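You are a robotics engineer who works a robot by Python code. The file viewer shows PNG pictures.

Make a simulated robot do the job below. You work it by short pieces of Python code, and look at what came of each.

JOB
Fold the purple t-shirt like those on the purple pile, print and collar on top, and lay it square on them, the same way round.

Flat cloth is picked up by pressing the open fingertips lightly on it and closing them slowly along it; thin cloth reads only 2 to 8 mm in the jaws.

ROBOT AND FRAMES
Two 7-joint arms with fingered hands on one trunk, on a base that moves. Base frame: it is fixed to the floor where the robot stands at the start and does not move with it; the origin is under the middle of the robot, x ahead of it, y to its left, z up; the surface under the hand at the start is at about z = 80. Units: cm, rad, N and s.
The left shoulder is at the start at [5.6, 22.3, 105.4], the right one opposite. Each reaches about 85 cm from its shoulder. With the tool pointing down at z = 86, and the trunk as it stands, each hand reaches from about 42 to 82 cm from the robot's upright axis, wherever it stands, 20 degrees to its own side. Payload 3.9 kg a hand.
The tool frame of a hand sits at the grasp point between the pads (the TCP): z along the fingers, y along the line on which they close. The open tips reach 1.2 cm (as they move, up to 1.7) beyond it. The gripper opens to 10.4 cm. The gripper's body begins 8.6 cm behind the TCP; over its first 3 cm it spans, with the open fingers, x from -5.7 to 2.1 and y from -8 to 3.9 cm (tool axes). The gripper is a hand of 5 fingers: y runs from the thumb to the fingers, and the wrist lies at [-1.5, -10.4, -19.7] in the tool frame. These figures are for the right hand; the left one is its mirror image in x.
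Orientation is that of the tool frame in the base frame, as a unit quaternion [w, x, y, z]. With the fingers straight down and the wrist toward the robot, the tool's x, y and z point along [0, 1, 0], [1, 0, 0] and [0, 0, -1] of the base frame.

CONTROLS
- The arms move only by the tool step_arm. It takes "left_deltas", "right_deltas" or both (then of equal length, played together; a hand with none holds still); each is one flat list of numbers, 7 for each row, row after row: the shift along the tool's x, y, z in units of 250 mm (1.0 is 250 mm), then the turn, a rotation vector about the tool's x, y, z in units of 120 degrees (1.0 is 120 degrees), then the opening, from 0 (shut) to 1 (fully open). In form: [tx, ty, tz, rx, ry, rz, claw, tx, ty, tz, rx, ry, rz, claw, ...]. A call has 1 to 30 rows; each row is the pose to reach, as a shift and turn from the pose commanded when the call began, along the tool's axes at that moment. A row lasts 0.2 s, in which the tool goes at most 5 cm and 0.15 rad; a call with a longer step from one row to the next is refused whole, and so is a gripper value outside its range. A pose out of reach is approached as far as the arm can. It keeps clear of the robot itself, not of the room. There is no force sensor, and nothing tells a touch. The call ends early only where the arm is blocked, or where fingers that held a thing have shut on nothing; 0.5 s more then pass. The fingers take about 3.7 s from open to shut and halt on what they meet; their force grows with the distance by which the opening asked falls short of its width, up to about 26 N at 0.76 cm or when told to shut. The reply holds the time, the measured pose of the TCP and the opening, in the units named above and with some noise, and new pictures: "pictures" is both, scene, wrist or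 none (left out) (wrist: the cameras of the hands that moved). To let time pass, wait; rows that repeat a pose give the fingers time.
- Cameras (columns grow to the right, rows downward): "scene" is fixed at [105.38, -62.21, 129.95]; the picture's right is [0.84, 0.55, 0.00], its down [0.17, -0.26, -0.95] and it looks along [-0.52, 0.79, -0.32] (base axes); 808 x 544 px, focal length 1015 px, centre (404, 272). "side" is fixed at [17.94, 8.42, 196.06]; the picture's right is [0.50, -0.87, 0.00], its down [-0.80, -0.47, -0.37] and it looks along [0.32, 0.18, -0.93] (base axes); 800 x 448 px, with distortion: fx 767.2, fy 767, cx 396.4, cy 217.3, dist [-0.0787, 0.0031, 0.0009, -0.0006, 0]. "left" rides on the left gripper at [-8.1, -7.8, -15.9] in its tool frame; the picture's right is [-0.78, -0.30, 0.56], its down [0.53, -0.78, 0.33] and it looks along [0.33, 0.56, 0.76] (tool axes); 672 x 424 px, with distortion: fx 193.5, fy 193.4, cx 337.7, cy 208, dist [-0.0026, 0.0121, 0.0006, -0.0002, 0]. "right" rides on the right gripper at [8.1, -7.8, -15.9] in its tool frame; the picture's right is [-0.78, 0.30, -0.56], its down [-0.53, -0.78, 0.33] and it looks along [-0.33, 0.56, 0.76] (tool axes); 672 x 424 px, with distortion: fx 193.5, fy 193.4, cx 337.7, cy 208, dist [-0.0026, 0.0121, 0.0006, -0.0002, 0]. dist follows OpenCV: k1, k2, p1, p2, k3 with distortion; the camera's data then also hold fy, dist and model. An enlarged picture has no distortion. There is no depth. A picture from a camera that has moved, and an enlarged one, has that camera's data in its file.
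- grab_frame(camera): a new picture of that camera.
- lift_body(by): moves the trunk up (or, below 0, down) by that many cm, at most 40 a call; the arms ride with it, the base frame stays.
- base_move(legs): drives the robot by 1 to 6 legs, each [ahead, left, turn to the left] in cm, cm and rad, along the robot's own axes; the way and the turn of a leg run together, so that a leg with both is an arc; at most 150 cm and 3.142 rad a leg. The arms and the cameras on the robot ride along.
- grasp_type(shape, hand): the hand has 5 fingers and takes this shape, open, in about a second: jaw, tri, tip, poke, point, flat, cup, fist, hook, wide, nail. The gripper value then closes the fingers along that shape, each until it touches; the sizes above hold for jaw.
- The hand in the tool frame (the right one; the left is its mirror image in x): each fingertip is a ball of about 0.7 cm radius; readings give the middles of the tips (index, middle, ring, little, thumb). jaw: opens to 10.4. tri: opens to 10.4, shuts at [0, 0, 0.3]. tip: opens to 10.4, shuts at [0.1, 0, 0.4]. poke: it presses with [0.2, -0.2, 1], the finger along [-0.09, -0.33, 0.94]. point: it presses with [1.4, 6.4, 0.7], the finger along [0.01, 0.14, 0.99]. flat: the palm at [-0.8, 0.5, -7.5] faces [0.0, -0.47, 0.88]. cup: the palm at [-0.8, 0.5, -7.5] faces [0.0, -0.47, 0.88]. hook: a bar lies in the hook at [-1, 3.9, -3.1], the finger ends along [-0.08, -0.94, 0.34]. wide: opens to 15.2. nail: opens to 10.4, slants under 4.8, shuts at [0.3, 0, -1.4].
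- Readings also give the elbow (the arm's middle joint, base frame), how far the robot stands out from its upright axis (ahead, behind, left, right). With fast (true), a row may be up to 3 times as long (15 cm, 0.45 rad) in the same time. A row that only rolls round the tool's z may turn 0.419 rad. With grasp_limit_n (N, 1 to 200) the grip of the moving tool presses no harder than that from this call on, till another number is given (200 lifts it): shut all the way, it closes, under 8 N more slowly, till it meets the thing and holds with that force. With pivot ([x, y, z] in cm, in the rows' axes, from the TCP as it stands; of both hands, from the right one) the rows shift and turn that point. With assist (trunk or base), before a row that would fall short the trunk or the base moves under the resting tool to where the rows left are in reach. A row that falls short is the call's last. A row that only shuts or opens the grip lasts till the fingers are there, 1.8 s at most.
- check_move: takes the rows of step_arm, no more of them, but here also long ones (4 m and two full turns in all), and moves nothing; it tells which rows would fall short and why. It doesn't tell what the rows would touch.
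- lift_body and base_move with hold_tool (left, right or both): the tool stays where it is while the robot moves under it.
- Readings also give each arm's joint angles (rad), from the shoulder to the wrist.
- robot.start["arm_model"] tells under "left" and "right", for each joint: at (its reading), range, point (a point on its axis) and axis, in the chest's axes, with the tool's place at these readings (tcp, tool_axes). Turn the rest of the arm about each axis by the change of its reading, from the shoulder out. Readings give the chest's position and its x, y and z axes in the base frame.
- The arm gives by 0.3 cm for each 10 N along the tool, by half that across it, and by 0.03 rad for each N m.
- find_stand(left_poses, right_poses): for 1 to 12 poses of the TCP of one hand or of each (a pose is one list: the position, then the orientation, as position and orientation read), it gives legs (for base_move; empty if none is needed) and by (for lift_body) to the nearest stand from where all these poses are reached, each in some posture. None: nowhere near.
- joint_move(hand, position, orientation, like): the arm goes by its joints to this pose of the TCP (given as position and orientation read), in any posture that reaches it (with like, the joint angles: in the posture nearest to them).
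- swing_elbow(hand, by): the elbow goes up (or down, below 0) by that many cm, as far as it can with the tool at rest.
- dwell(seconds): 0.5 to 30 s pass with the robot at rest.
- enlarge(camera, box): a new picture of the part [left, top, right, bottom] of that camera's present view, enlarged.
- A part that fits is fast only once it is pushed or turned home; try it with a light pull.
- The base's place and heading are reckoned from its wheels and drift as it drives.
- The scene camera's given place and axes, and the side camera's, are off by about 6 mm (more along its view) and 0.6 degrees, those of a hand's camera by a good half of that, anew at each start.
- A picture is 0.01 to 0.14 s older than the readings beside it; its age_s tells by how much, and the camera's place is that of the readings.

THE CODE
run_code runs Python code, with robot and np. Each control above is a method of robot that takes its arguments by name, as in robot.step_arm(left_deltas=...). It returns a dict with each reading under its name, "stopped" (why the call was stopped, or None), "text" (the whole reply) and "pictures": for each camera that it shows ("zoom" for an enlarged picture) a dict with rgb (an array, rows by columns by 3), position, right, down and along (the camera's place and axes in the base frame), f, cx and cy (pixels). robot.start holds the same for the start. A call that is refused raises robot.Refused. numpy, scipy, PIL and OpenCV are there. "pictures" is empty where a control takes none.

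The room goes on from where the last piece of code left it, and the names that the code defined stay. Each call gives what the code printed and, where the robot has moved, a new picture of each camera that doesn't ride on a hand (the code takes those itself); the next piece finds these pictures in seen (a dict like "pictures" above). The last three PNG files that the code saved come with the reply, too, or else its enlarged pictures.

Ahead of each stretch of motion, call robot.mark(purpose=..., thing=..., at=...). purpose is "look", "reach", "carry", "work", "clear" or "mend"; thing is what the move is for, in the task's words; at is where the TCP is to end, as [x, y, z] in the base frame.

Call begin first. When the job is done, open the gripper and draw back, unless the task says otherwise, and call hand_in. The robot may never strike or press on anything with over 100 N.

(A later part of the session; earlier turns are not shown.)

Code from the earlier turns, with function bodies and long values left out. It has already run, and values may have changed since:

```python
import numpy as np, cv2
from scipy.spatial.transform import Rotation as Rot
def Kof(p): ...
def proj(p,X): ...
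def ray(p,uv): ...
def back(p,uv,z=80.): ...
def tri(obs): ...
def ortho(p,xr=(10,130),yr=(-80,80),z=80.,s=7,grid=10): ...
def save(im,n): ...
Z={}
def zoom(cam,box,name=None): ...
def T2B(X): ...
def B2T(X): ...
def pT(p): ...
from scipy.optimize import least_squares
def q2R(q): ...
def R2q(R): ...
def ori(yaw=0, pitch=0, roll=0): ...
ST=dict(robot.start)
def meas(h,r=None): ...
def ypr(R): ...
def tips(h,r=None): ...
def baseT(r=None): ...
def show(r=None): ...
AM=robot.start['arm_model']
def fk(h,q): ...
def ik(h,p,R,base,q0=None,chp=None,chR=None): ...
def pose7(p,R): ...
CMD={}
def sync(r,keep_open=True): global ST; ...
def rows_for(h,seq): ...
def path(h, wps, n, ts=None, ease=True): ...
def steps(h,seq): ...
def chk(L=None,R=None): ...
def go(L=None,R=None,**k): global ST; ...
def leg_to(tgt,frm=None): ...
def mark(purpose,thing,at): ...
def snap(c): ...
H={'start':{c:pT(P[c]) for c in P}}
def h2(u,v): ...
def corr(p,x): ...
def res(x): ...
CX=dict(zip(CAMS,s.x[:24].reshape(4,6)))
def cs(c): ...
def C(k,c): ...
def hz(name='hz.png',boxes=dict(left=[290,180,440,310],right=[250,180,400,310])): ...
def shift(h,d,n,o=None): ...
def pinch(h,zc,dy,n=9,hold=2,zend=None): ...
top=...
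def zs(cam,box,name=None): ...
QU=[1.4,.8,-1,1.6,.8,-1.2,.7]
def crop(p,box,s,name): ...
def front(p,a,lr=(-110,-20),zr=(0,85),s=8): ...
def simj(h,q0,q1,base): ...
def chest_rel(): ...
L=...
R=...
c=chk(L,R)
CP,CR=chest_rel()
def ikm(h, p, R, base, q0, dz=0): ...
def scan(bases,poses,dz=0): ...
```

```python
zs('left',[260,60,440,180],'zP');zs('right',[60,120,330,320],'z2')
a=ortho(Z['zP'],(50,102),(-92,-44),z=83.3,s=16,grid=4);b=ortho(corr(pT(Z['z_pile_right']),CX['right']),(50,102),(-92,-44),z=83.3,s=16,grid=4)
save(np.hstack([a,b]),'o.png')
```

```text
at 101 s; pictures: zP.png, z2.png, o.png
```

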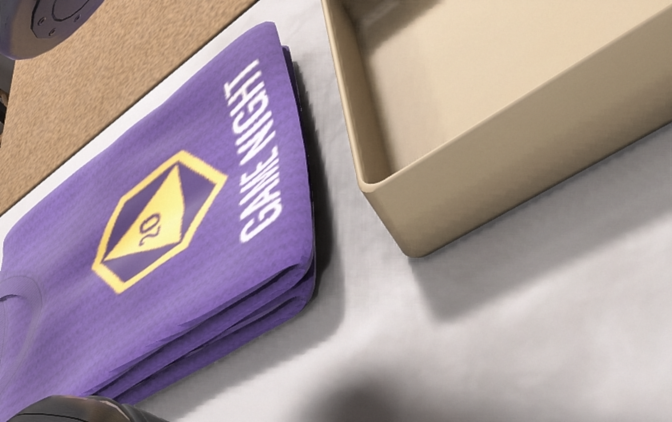

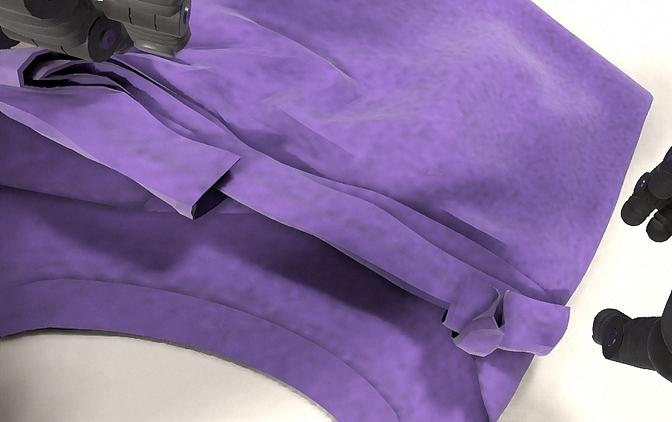

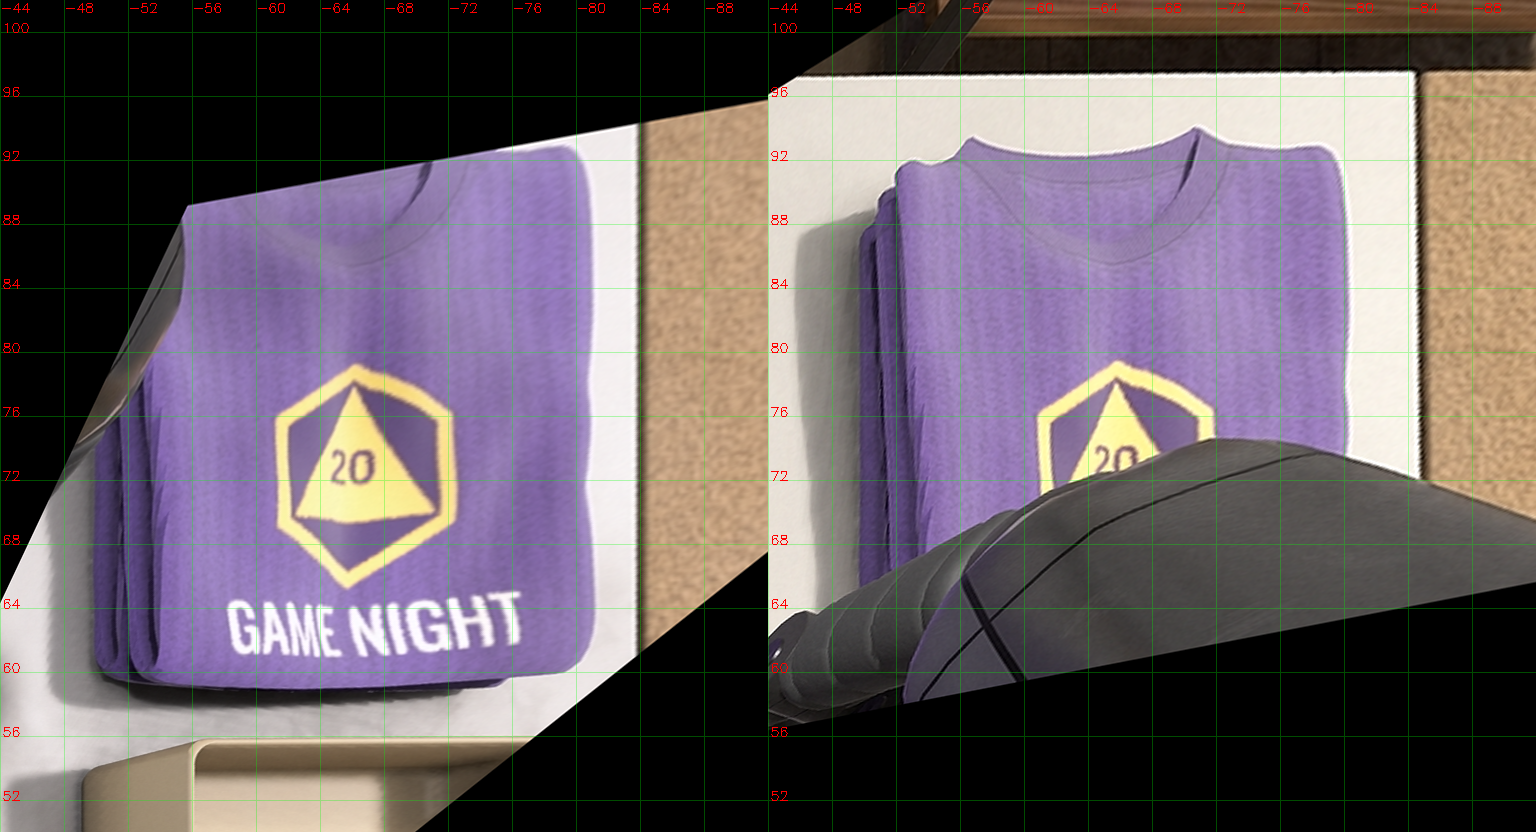

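```python
sp=corr(pT(Z['z_pile_side']),CX['side'])
print('tray rim',tri([(Z['zP'],(372,189)),(sp,(724,409))]))
print('G',tri([(Z['zP'],(247,228)),(sp,(764,322))]))
L=path('left',[([58,-21.3,88],(-88,-15,0),4.4),([58,-20.9,84.5],(-90,-20,0),4.4),([58,-26,84.4],(-90,-20,0),4.4),([58,-32.8,84.3],(-90,-20,0),4.4),([58,-34,89],(-88,-12,0),4.4)],20,ts=[.25,.43,.6,.82,1])
R=path('right',[([77.8,-26.8,88.5],(90,-18,0),4.4),([77.8,-27.0,84.6],(90,-25,0),4.4),([77.8,-32,84.5],(90,-25,0),4.4),([77.8,-38.3,84.4],(90,-25,0),4.4),([77.8,-39.5,89],(90,-18,0),4.4)],20,ts=[.25,.43,.6,.82,1])
c=chk(L,R)
if 'every row is in reach' in c['text']:
    mark('work','smooth the hem of the purple t-shirt',[77.8,-39.5,89])
    go(L,R)
    top();hz(boxes=dict(left=[230,130,600,424],right=[80,60,450,360]))
```

```text
tray rim (array([ 54.63890929, -52.87961427,  85.67722341]), [array([-5.9,  1.9]), array([-0.3,  3.5])])
G (array([ 63.6800257 , -57.89247723,  84.2813438 ]), [array([-5.6,  3.3]), array([1. , 4.3])])
L steps [2.45 0.07 0.  ]
R steps [2.37 0.07 0.  ]
every row is in reach
left fingertips at the last pose, as now bent (base frame): [[67.4, -10.5, 88.0], [68.9, -9.7, 88.0], [70.5, -9.1, 88.4], [72.0, -8.8, 89.6], [65.5, -5.1, 89.3]]
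right fingertips at the last pose, as now bent (base frame): [[85.4, -2.6, 87.7], [87.0, -1.9, 87.8], [88.5, -1.1, 88.1], [89.7, 0.0, 89.2], [88.3, -7.3, 89.6]]
left err [ 0.02 -0.01  0.04] ang [-0.   0.2 -0.1]
right err [0.02 0.01 0.01] ang [-0.2 -0.3 -0.1]
t 105.4 stopped None base [ 19.9 -32.5  29.3] trunk [-26.0, 13.1] chest [ 19.2 -33.1 115.2]
left [ 58.02 -34.01  89.04] [-87.9 -12.    0.3] w 4.26 elbow [ 43.  -2. 109.] q [ 1.46 -0.15 -1.52  1.43  1.59 -1.23 -0.5 ]
right [ 77.82 -39.49  89.01] [ 90.1 -17.8  -0.2] w 4.29 elbow [ 60. -67. 105.] q [ 1.03  1.02 -0.84  1.62  1.46 -1.5  -0.6 ]
at 106 s; pictures: scene, side, top.png, hz.png
```

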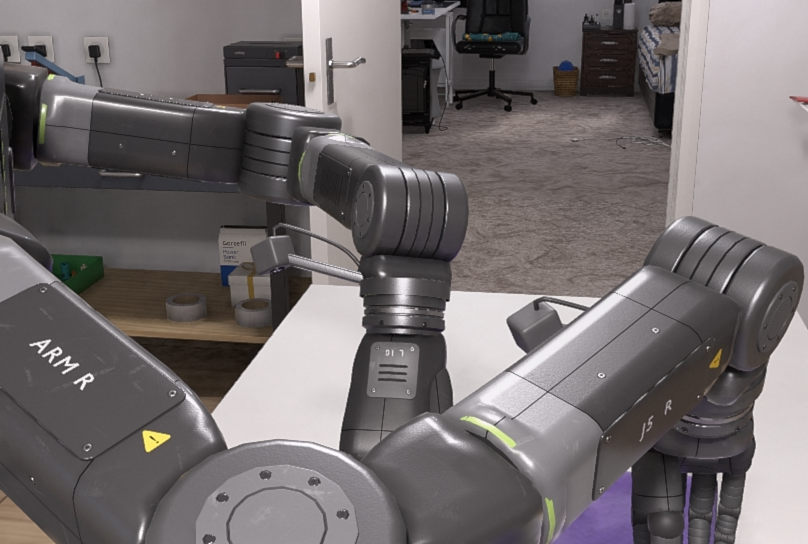

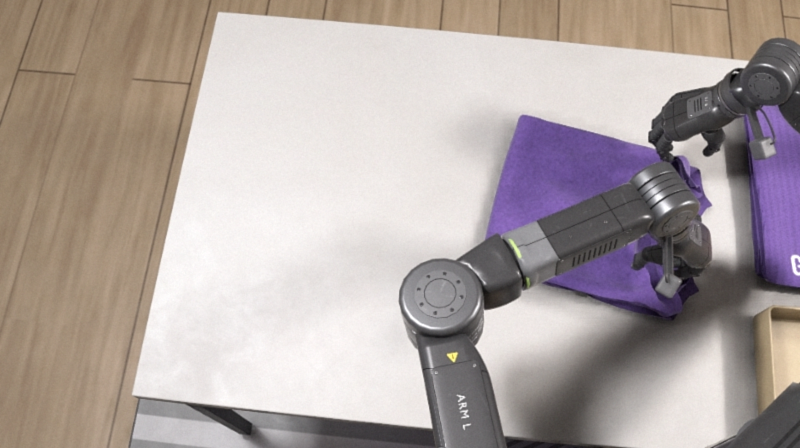

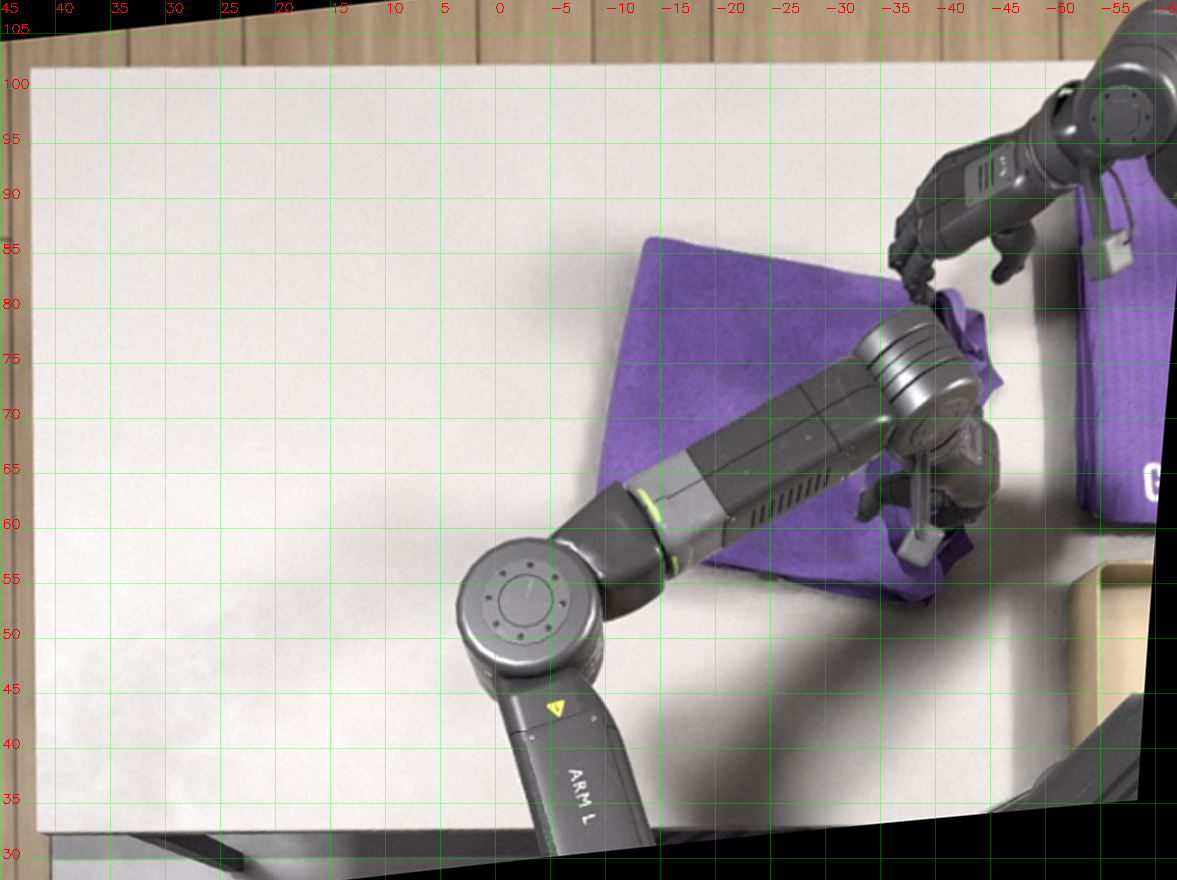

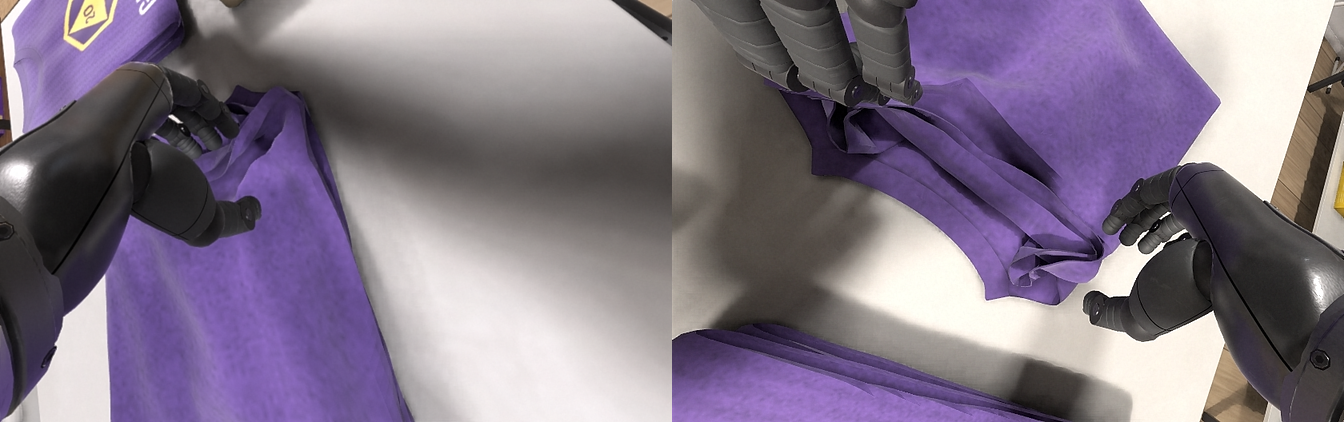

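```python
zs('right',[110,90,320,300],'z1');zs('left',[290,150,430,270],'z2');zs('side',[590,120,740,330],'z3')
for h in ['left','right']: print(tips(h).round(1))
```

```text
[[ 57.6 -36.8  88.1]
 [ 59.2 -36.7  88. ]
 [ 60.9 -36.7  88.4]
 [ 62.4 -37.1  89.6]
 [ 57.9 -31.2  89.4]]
[[ 77.3 -36.9  87.7]
 [ 78.9 -36.8  87.8]
 [ 80.6 -36.7  88.1]
 [ 82.1 -36.1  89.3]
 [ 78.  -42.3  89.6]]
at 106 s; pictures: z1.png, z2.png, z3.png
```

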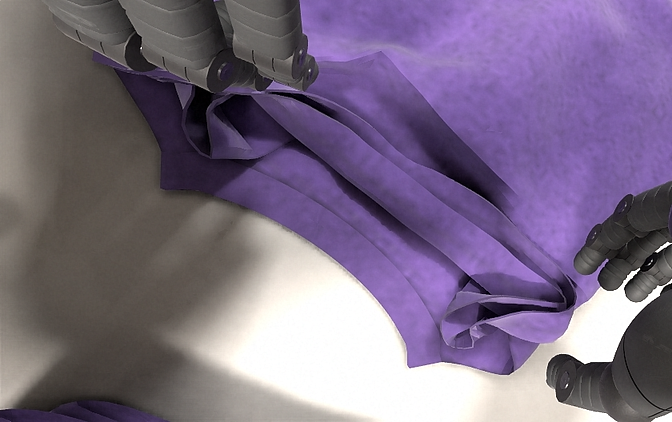

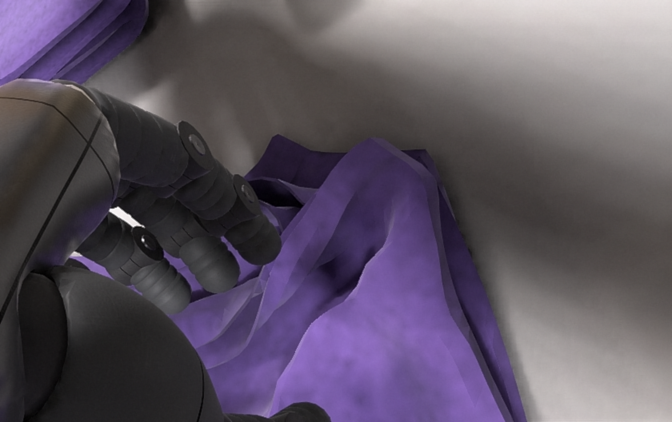

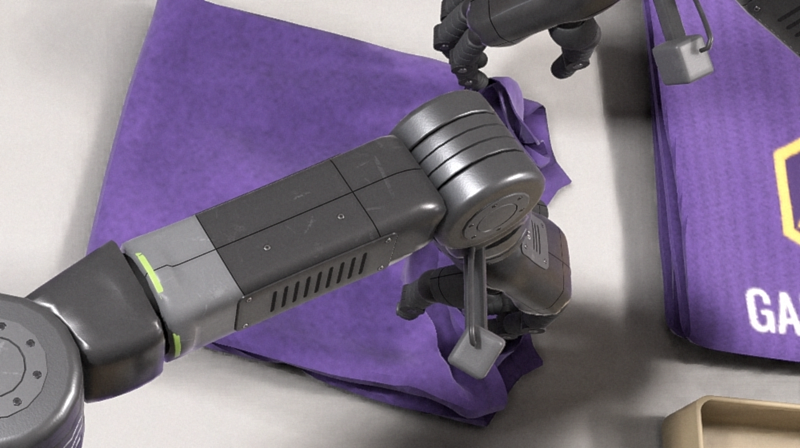

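```python
a=zs('right',[225,200,315,265]);b=zs('side',[655,145,725,215]);Z['f1'],Z['f2']=a,b
save(np.hstack([a['rgb'],b['rgb'][:422]]),'z1.png')
a=zs('right',[90,90,200,175]);b=zs('left',[325,175,415,265]);Z['n1'],Z['n2']=a,b
save(np.hstack([a['rgb'],b['rgb'][:422]]),'z2.png')
Z['n3']=zs('side',[630,260,710,325],'z3')
```

```text
at 106 s; pictures: z1.png, z2.png, z3.png
```

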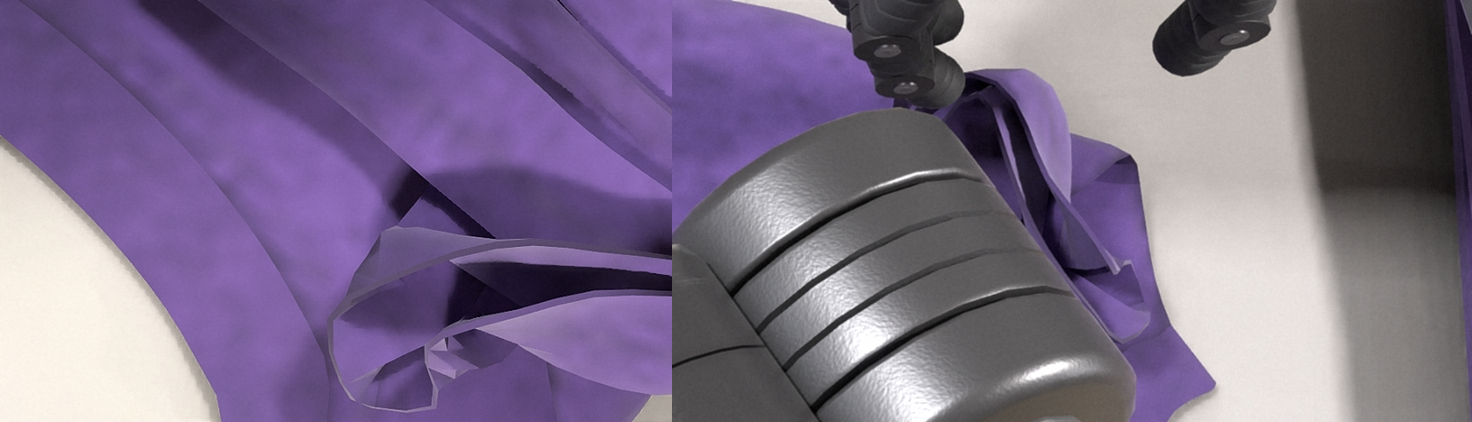

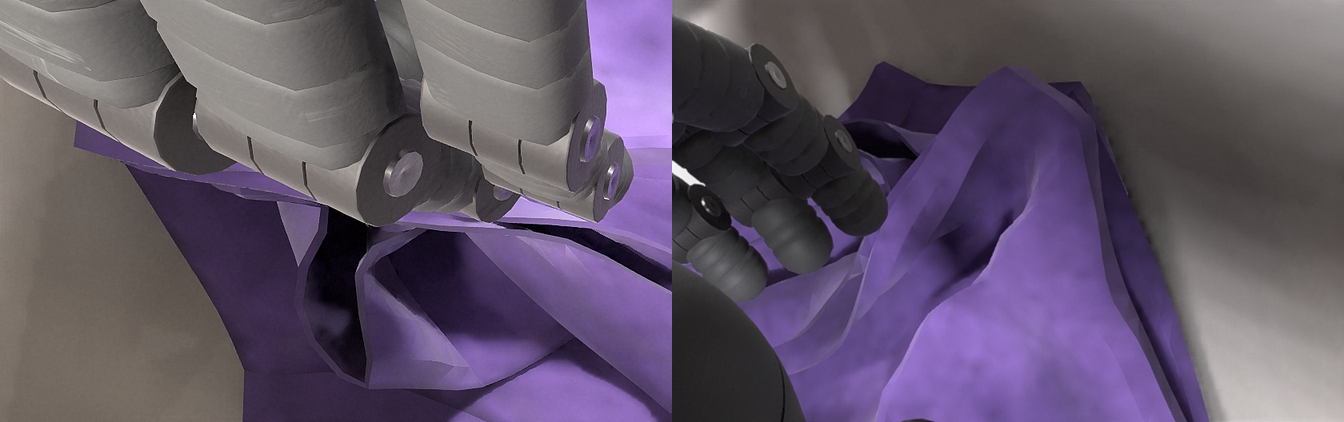

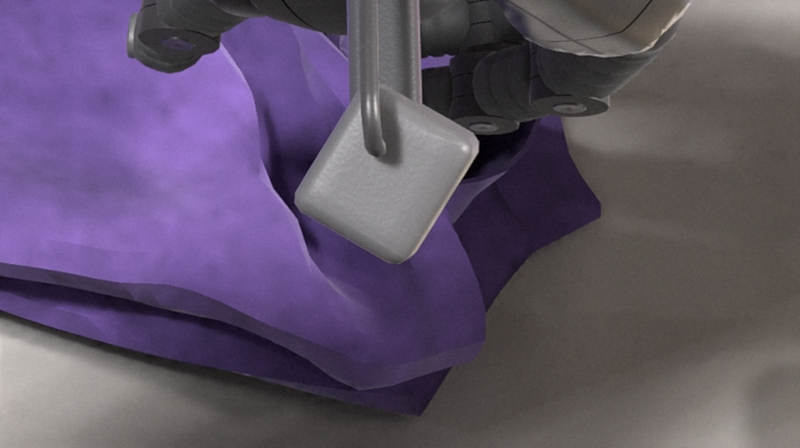

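```python
L=path('left',[([57,-27,94],(-45,-8,0),4.4),([58,-14,94],(35,-8,-3),4.4),([60.6,-10.3,87],(79,-11,-5),4.4)],28,ts=[.28,.7,1])
R=path('right',[([81,-35,93],(88,-12,0),4.4),([85,-22,93],(83,-8,3),4.4),([84,-14.7,87],(79,-11,5),4.4)],28,ts=[.28,.7,1])
c=chk(L,R)
if 'every row is in reach' in c['text']:
    mark('reach','fold edge of the folded purple t-shirt',[84,-14.7,87])
    go(L,R)
    H['h8']={c:snap(c) for c in ['left','right','side','scene']};H['h8']['st']=ST
    for h in ['left','right']: print(tips(h).round(2))
    a=ortho(C('h8','left'),(48,92),(-44,2),z=81.3,s=16,grid=2);b=ortho(C('h8','right'),(48,92),(-44,2),z=81.3,s=16,grid=2)
    save(np.hstack([a,b]),'o.png');hz(boxes=dict(left=[270,150,490,330],right=[200,150,420,330]));top()
```

```text
L steps [1.62 0.16 0.  ]
R steps [1.65 0.02 0.  ]
every row is in reach
left fingertips at the last pose, as now bent (base frame): [[59.5, 17.9, 86.1], [57.9, 17.4, 86.0], [56.2, 17.1, 86.2], [54.5, 17.1, 87.2], [60.2, 12.2, 87.3]]
right fingertips at the last pose, as now bent (base frame): [[81.5, 23.0, 86.2], [83.1, 23.4, 86.0], [84.8, 23.8, 86.3], [86.3, 24.6, 87.3], [83.4, 17.6, 87.3]]
Traceback (most recent call last):
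  File "code52", line 7, in <module>
    go(L,R)
    ~~^^^^^
  File "code10", line 41, in go
    r=robot.step_arm(**kw);ST=r
Refused: row 12 steps farther than a row can; nothing moved
at 106 s; pictures: scene, side
```

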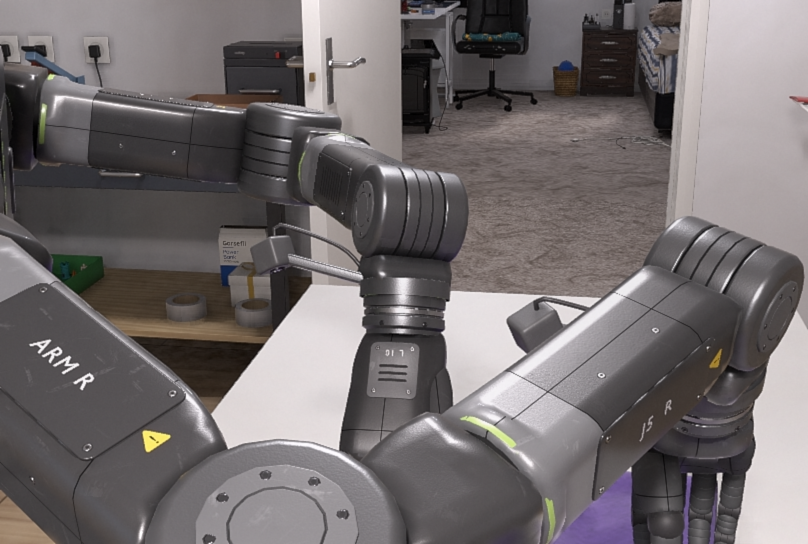

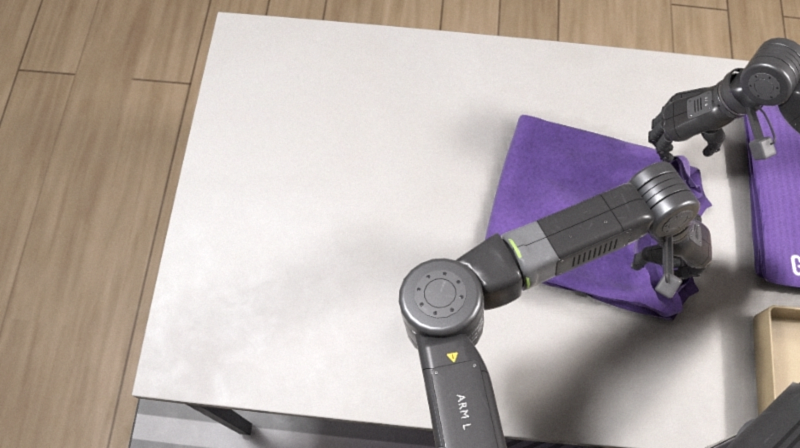

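```python
L=path('left',[([57,-27,94],(-45,-8,0),4.4),([58,-14,94],(35,-8,-3),4.4),([60.6,-10.3,87],(79,-11,-5),4.4)],30,ts=[.24,.74,1])
R=path('right',[([81,-35,93],(88,-12,0),4.4),([85,-22,93],(83,-8,3),4.4),([84,-14.7,87],(79,-11,5),4.4)],30,ts=[.24,.74,1])
c=chk(L,R)
if 'every row is in reach' in c['text']:
    mark('reach','fold edge of the folded purple t-shirt',[84,-14.7,87])
    go(L,R)
    H['h8']={c:snap(c) for c in ['left','right','side','scene']};H['h8']['st']=ST
    for h in ['left','right']: print(tips(h).round(2))
    a=ortho(C('h8','left'),(48,92),(-44,2),z=81.3,s=16,grid=2);b=ortho(C('h8','right'),(48,92),(-44,2),z=81.3,s=16,grid=2)
    save(np.hstack([a,b]),'o.png');hz(boxes=dict(left=[270,150,490,330],right=[200,150,420,330]));top()
```

```text
L steps [1.2  0.12 0.  ]
R steps [1.22 0.01 0.  ]
every row is in reach
left fingertips at the last pose, as now bent (base frame): [[59.5, 17.9, 86.1], [57.9, 17.4, 86.0], [56.2, 17.1, 86.2], [54.5, 17.1, 87.2], [60.2, 12.2, 87.3]]
right fingertips at the last pose, as now bent (base frame): [[81.5, 23.0, 86.2], [83.1, 23.4, 86.0], [84.8, 23.8, 86.3], [86.3, 24.6, 87.3], [83.4, 17.6, 87.3]]
left err [-0.02  0.02 -0.05] ang [0.2 0.1 0.1]
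right err [-0.06  0.04  0.02] ang [-0.2 -0.1 -0.1]
t 112.5 stopped None base [ 19.9 -32.5  29.3] trunk [-26.0, 13.1] chest [ 19.3 -32.9 115.1]
left [ 60.58 -10.28  86.95] [ 78.9 -11.2  -4.9] w 4.26 elbow [ 37.   8. 109.] q [ 1.46  0.2  -1.57  1.68  1.02 -1.82  2.35]
right [ 83.94 -14.66  87.02] [ 79.1 -10.8   4.9] w 4.29 elbow [ 64. -43. 105.] q [ 1.31  0.31 -0.94  0.76  1.28 -1.33 -0.53]
[[ 61.69  -7.66  86.06]
 [ 60.05  -7.37  85.89]
 [ 58.46  -7.01  86.11]
 [ 56.93  -6.31  87.2 ]
 [ 60.04 -13.08  87.24]]
[[ 83.88 -11.83  86.1 ]
 [ 85.48 -12.1   86.02]
 [ 87.22 -12.43  86.25]
 [ 88.86 -12.33  87.29]
 [ 83.5  -17.54  87.29]]
at 113 s; pictures: scene, side, o.png, hz.png, top.png
```

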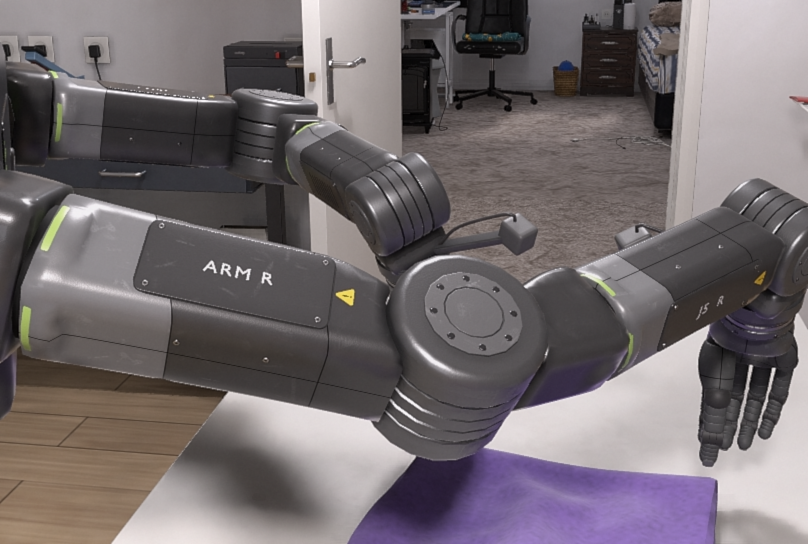

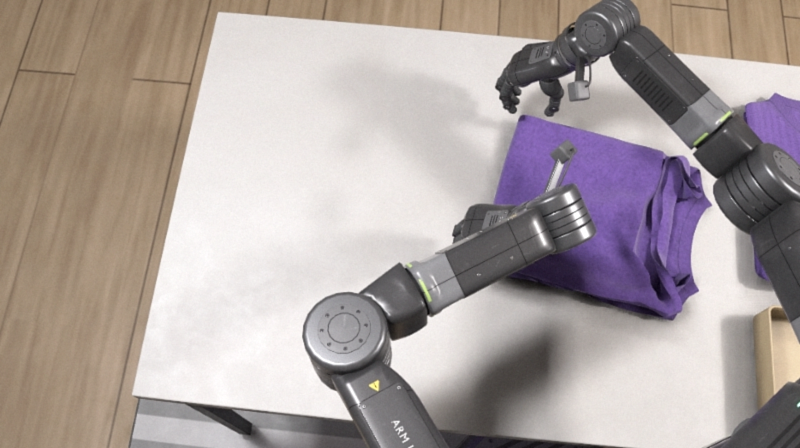

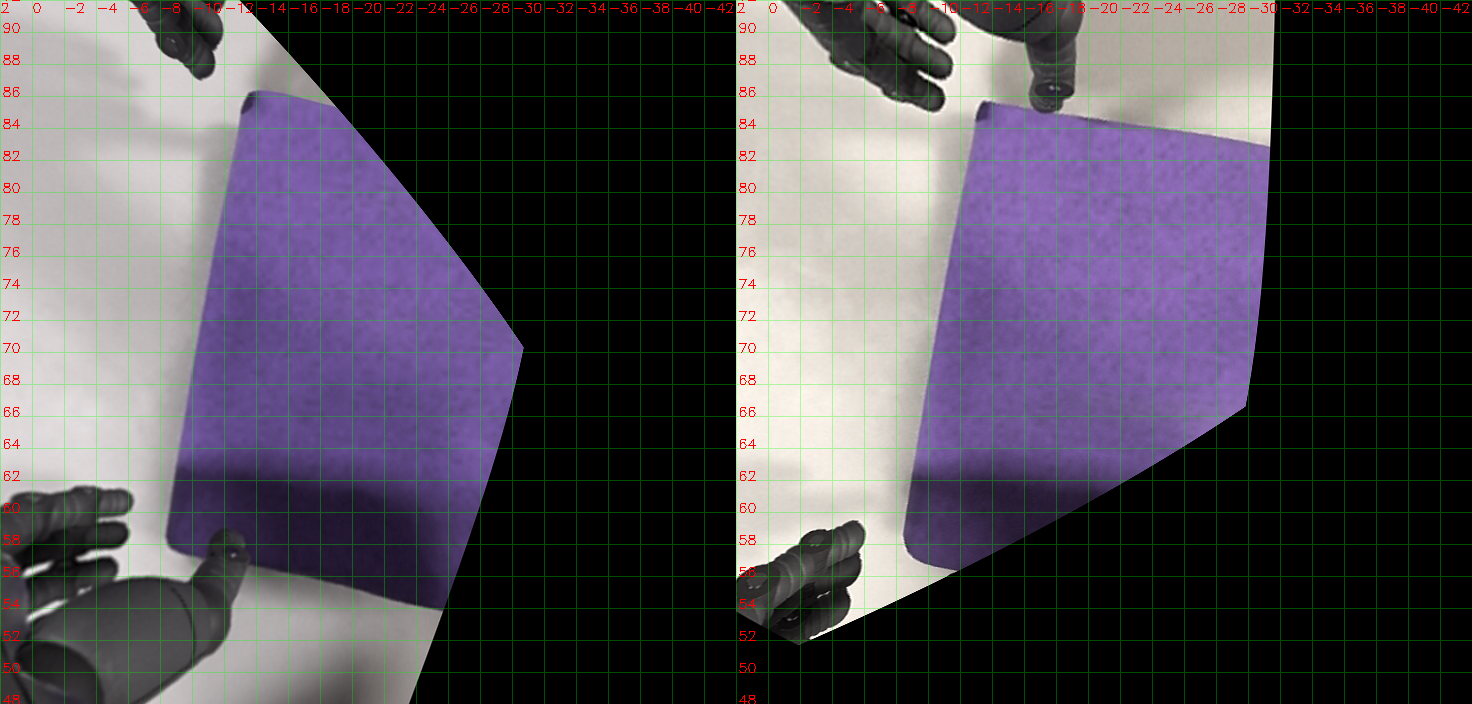

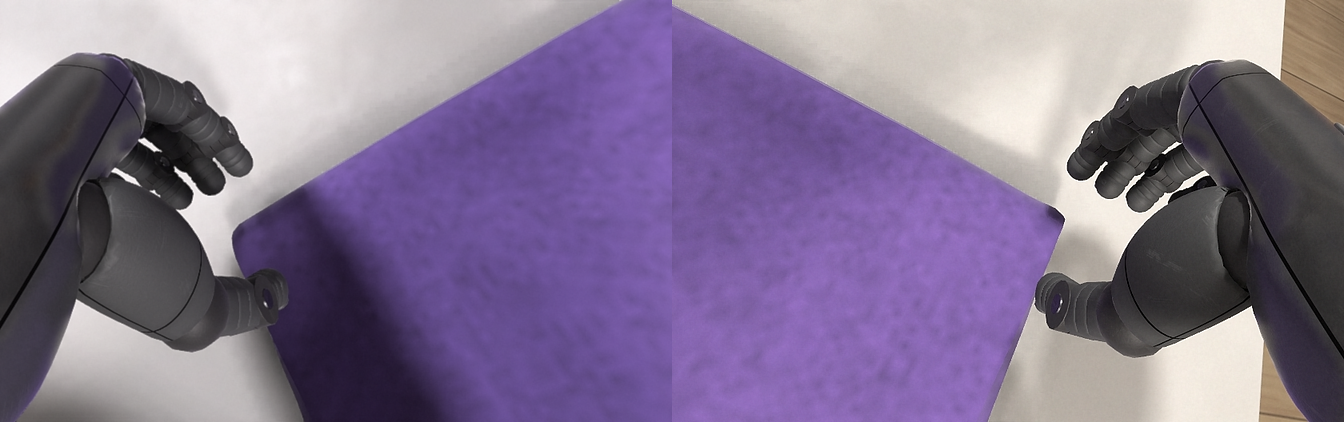

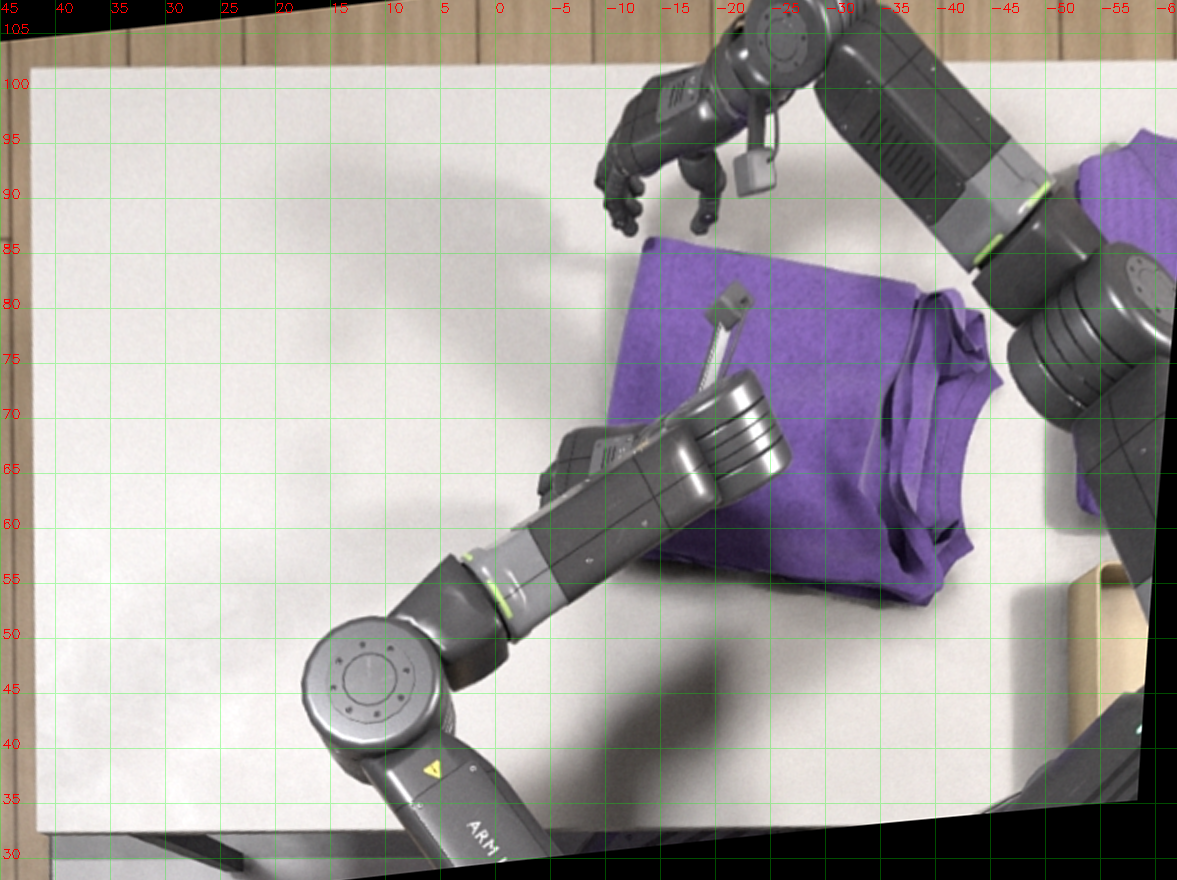

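```python
S_=zs('side',[610,140,740,330],'z1');S2=zs('side',[620,145,725,240],'z2');S3=zs('side',[615,230,720,325],'z3')
print(tri([(Z['f1'],(433,348)),(Z['f2'],(1125-672,266))]))
print(tri([(Z['f1'],(352,398)),(Z['f2'],(1135-672,343))]))
```

```text
(array([ 74.5198236 , -42.62836018,  84.3300097 ]), [array([-2.3,  0.4]), array([-1. , -1.8])])
(array([ 74.52620627, -44.37441959,  80.04473493]), [array([-9.4,  2.4]), array([-4.6, -5.9])])
at 113 s; pictures: z1.png, z2.png, z3.png
```

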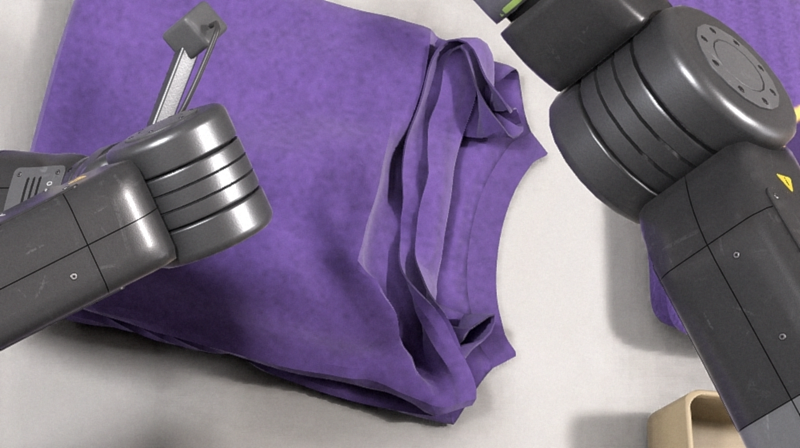

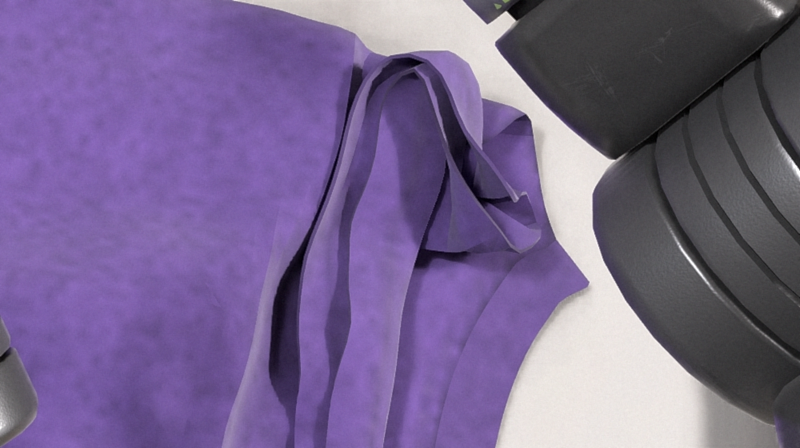

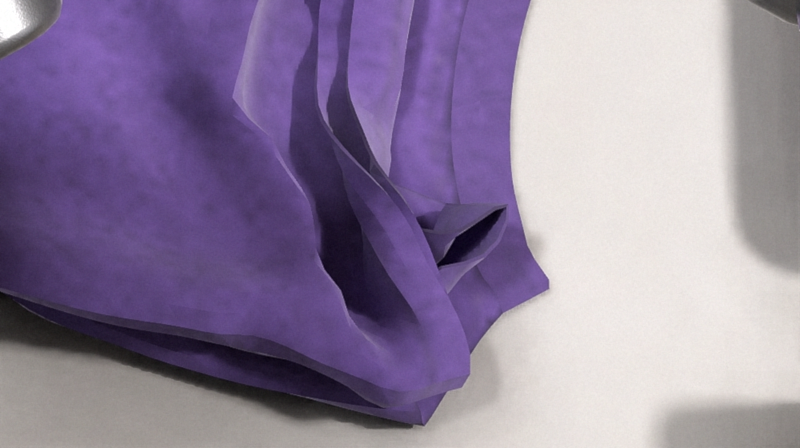

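```python
L=path('left',[([60.4,-10.15,84],(80,-11,-4),4.4),([60.4,-10.15,81.3],(80,-11,-4),4.4)],7);R=path('right',[([83.2,-14.25,84],(80,-11,4),4.4),([83.15,-14.25,81.3],(80,-11,4),4.4)],7)
c=chk(L,R)
if 'every row is in reach' in c['text']:
    mark('reach','fold edge of the folded purple t-shirt',[83.15,-14.25,81.4])
    go(L,R)
    for h in ['left','right']: print(tips(h).round(2))
    hz('z1.png');zs('scene',[620,420,808,544],'z2')
```

```text
L steps [1.03 0.01 0.  ]
R steps [1.04 0.01 0.  ]
every row is in reach
left fingertips at the last pose, as now bent (base frame): [[59.3, 17.9, 80.4], [57.6, 17.5, 80.3], [55.9, 17.1, 80.5], [54.3, 17.1, 81.6], [60.0, 12.2, 81.6]]
right fingertips at the last pose, as now bent (base frame): [[80.5, 23.1, 80.5], [82.2, 23.5, 80.4], [83.8, 23.9, 80.6], [85.3, 24.7, 81.7], [82.5, 17.7, 81.6]]
left err [0.03 0.06 0.35] ang [-0.4 -0.2  0. ]
right err [-0.03  0.11  0.39] ang [-0.5 -0.3  0.2]
t 114.4 stopped None base [ 19.9 -32.5  29.3] trunk [-26.0, 13.1] chest [ 19.1 -32.9 115.2]
left [ 60.43 -10.09  81.65] [ 80.  -10.6  -4.2] w 4.32 elbow [ 37.   7. 106.] q [ 1.38  0.18 -1.65  1.61  0.94 -1.74  2.37]
right [ 83.12 -14.14  81.69] [ 79.8 -10.5   3.7] w 4.34 elbow [ 63. -43. 103.] q [ 1.23  0.28 -0.95  0.74  1.25 -1.23 -0.58]
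[[ 61.49  -7.63  80.82]
 [ 59.87  -7.22  80.77]
 [ 58.24  -6.85  80.87]
 [ 56.71  -6.18  81.98]
 [ 59.91 -13.    81.87]]
[[ 83.04 -11.38  80.91]
 [ 84.7  -11.68  80.77]
 [ 86.38 -11.86  80.99]
 [ 88.   -11.73  82.07]
 [ 82.59 -17.01  81.89]]
at 115 s; pictures: scene, side, z1.png, z2.png
```

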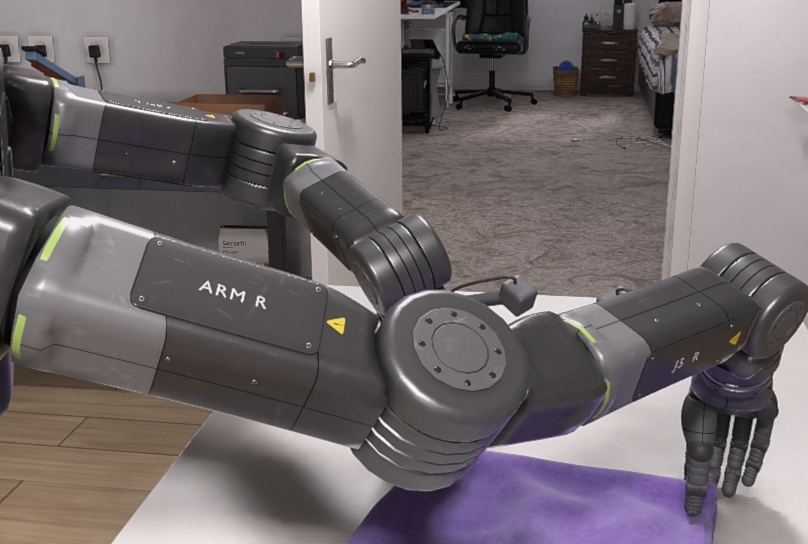

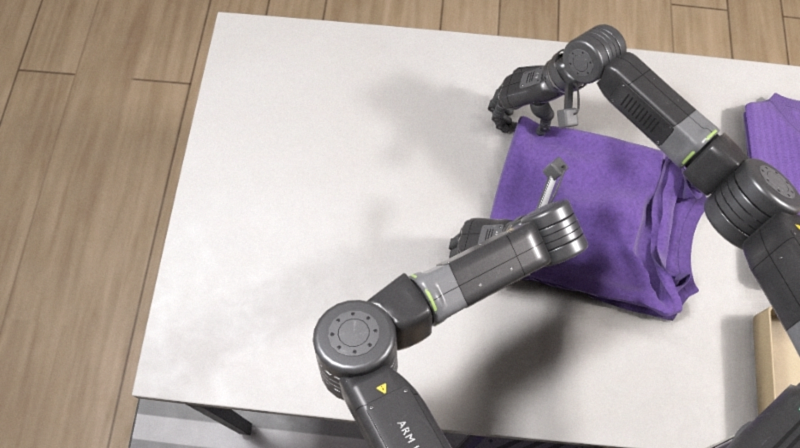

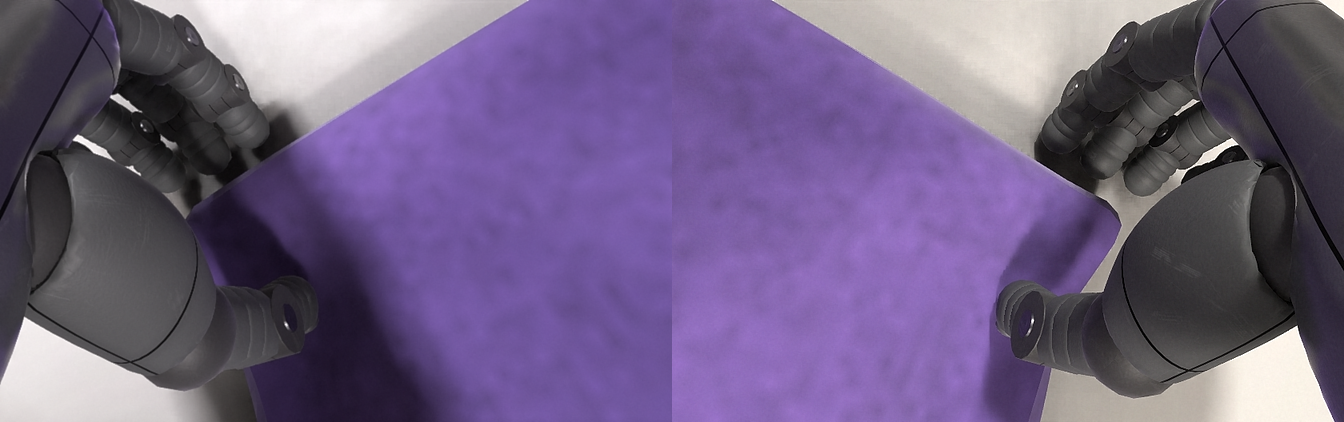

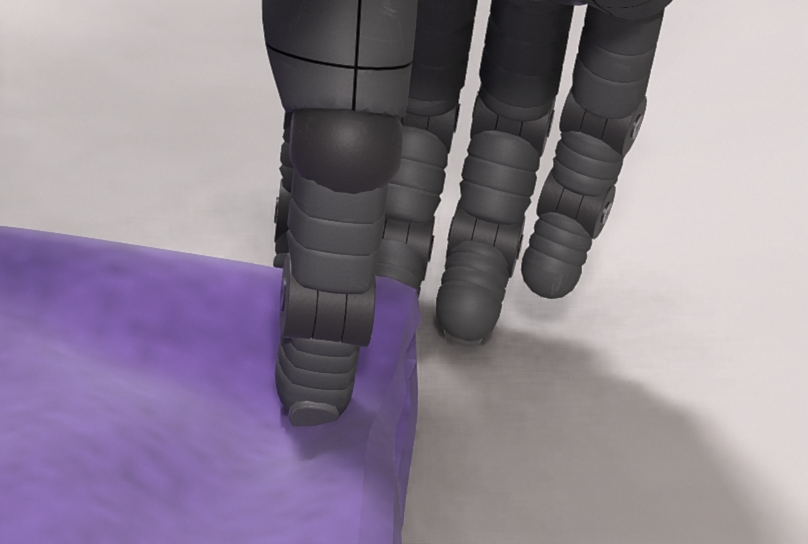

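```python
def scoop(h,roll,n=11,hold=3):
    p,R,o0=CMD[h];y=np.array([np.cos(np.radians(80)),np.sin(np.radians(80)),0]);out=[]
    for i in range(n):
        u=(i+1)/n;w=min(1,u/.72)
        out.append((p-y*1.55*w+[0,0,.05*w],ori(80,-11-6*w,roll),o0*(1-u)))
    return out+[out[-1]]*hold
L,R=scoop('left',-4),scoop('right',4)
c=chk(L,R)
if 'every row is in reach' in c['text']:
    mark('work','grip the fold edge of the folded purple t-shirt',[82.9,-15.8,81.5])
    go(L,R,grasp_limit_n=18)
    for h in ['left','right']: print(ST[h+'_fingertips']);print(tips(h).round(2))
    hz('z1.png');zs('scene',[620,420,808,544],'z2');top()
```

```text
L steps [0.2  0.01 0.4 ]
R steps [0.2  0.01 0.4 ]
every row is in reach
left fingertips at the last pose, as now bent (base frame): [[59.7, 16.2, 80.2], [58.0, 15.8, 80.2], [56.3, 15.5, 80.3], [54.7, 15.6, 81.3], [60.4, 10.7, 81.9]]
right fingertips at the last pose, as now bent (base frame): [[80.9, 21.5, 80.2], [82.6, 21.8, 80.2], [84.2, 22.3, 80.4], [85.6, 23.2, 81.4], [82.8, 16.2, 82.0]]
left err [-0.01  0.08  0.21] ang [ 0.1 -0.4  0. ]
right err [0.02 0.15 0.23] ang [-0.2 -0.1 -0. ]
t 118.6 stopped None base [ 19.9 -32.5  29.3] trunk [-26.0, 13.1] chest [ 19.1 -32.9 115.2]
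left [ 60.12 -11.6   81.56] [ 80.  -17.1  -4.5] w 0.99 elbow [ 37.   8. 105.] q [ 1.35  0.2  -1.59  1.62  0.99 -1.7   2.35]
right [ 82.91 -15.62  81.58] [ 80.  -16.8   3.9] w 1.12 elbow [ 63. -42. 104.] q [ 1.26  0.26 -0.99  0.68  1.22 -1.31 -0.57]
[[-0.64, 1.27, 0.38], [1.06, 1.26, 0.38], [2.76, 0.81, 0.04], [4.2, 1.0, -1.18], [-0.18, -0.68, 0.05]]
[[ 60.97 -10.62  80.87]
 [ 59.3  -10.37  80.75]
 [ 57.54 -10.43  81.08]
 [ 56.12  -9.66  82.08]
 [ 60.19 -12.28  81.73]]
[[0.67, 1.3, 0.46], [-1.12, 1.43, 0.4], [-2.85, 0.87, 0.04], [-4.37, 0.98, -1.22], [0.28, -0.71, 0.1]]
[[ 82.41 -14.4   80.81]
 [ 84.19 -14.6   80.71]
 [ 85.84 -15.36  81.1 ]
 [ 87.49 -15.21  82.18]
 [ 82.5  -16.27  81.71]]
at 119 s; pictures: scene, side, z1.png, z2.png, top.png
```

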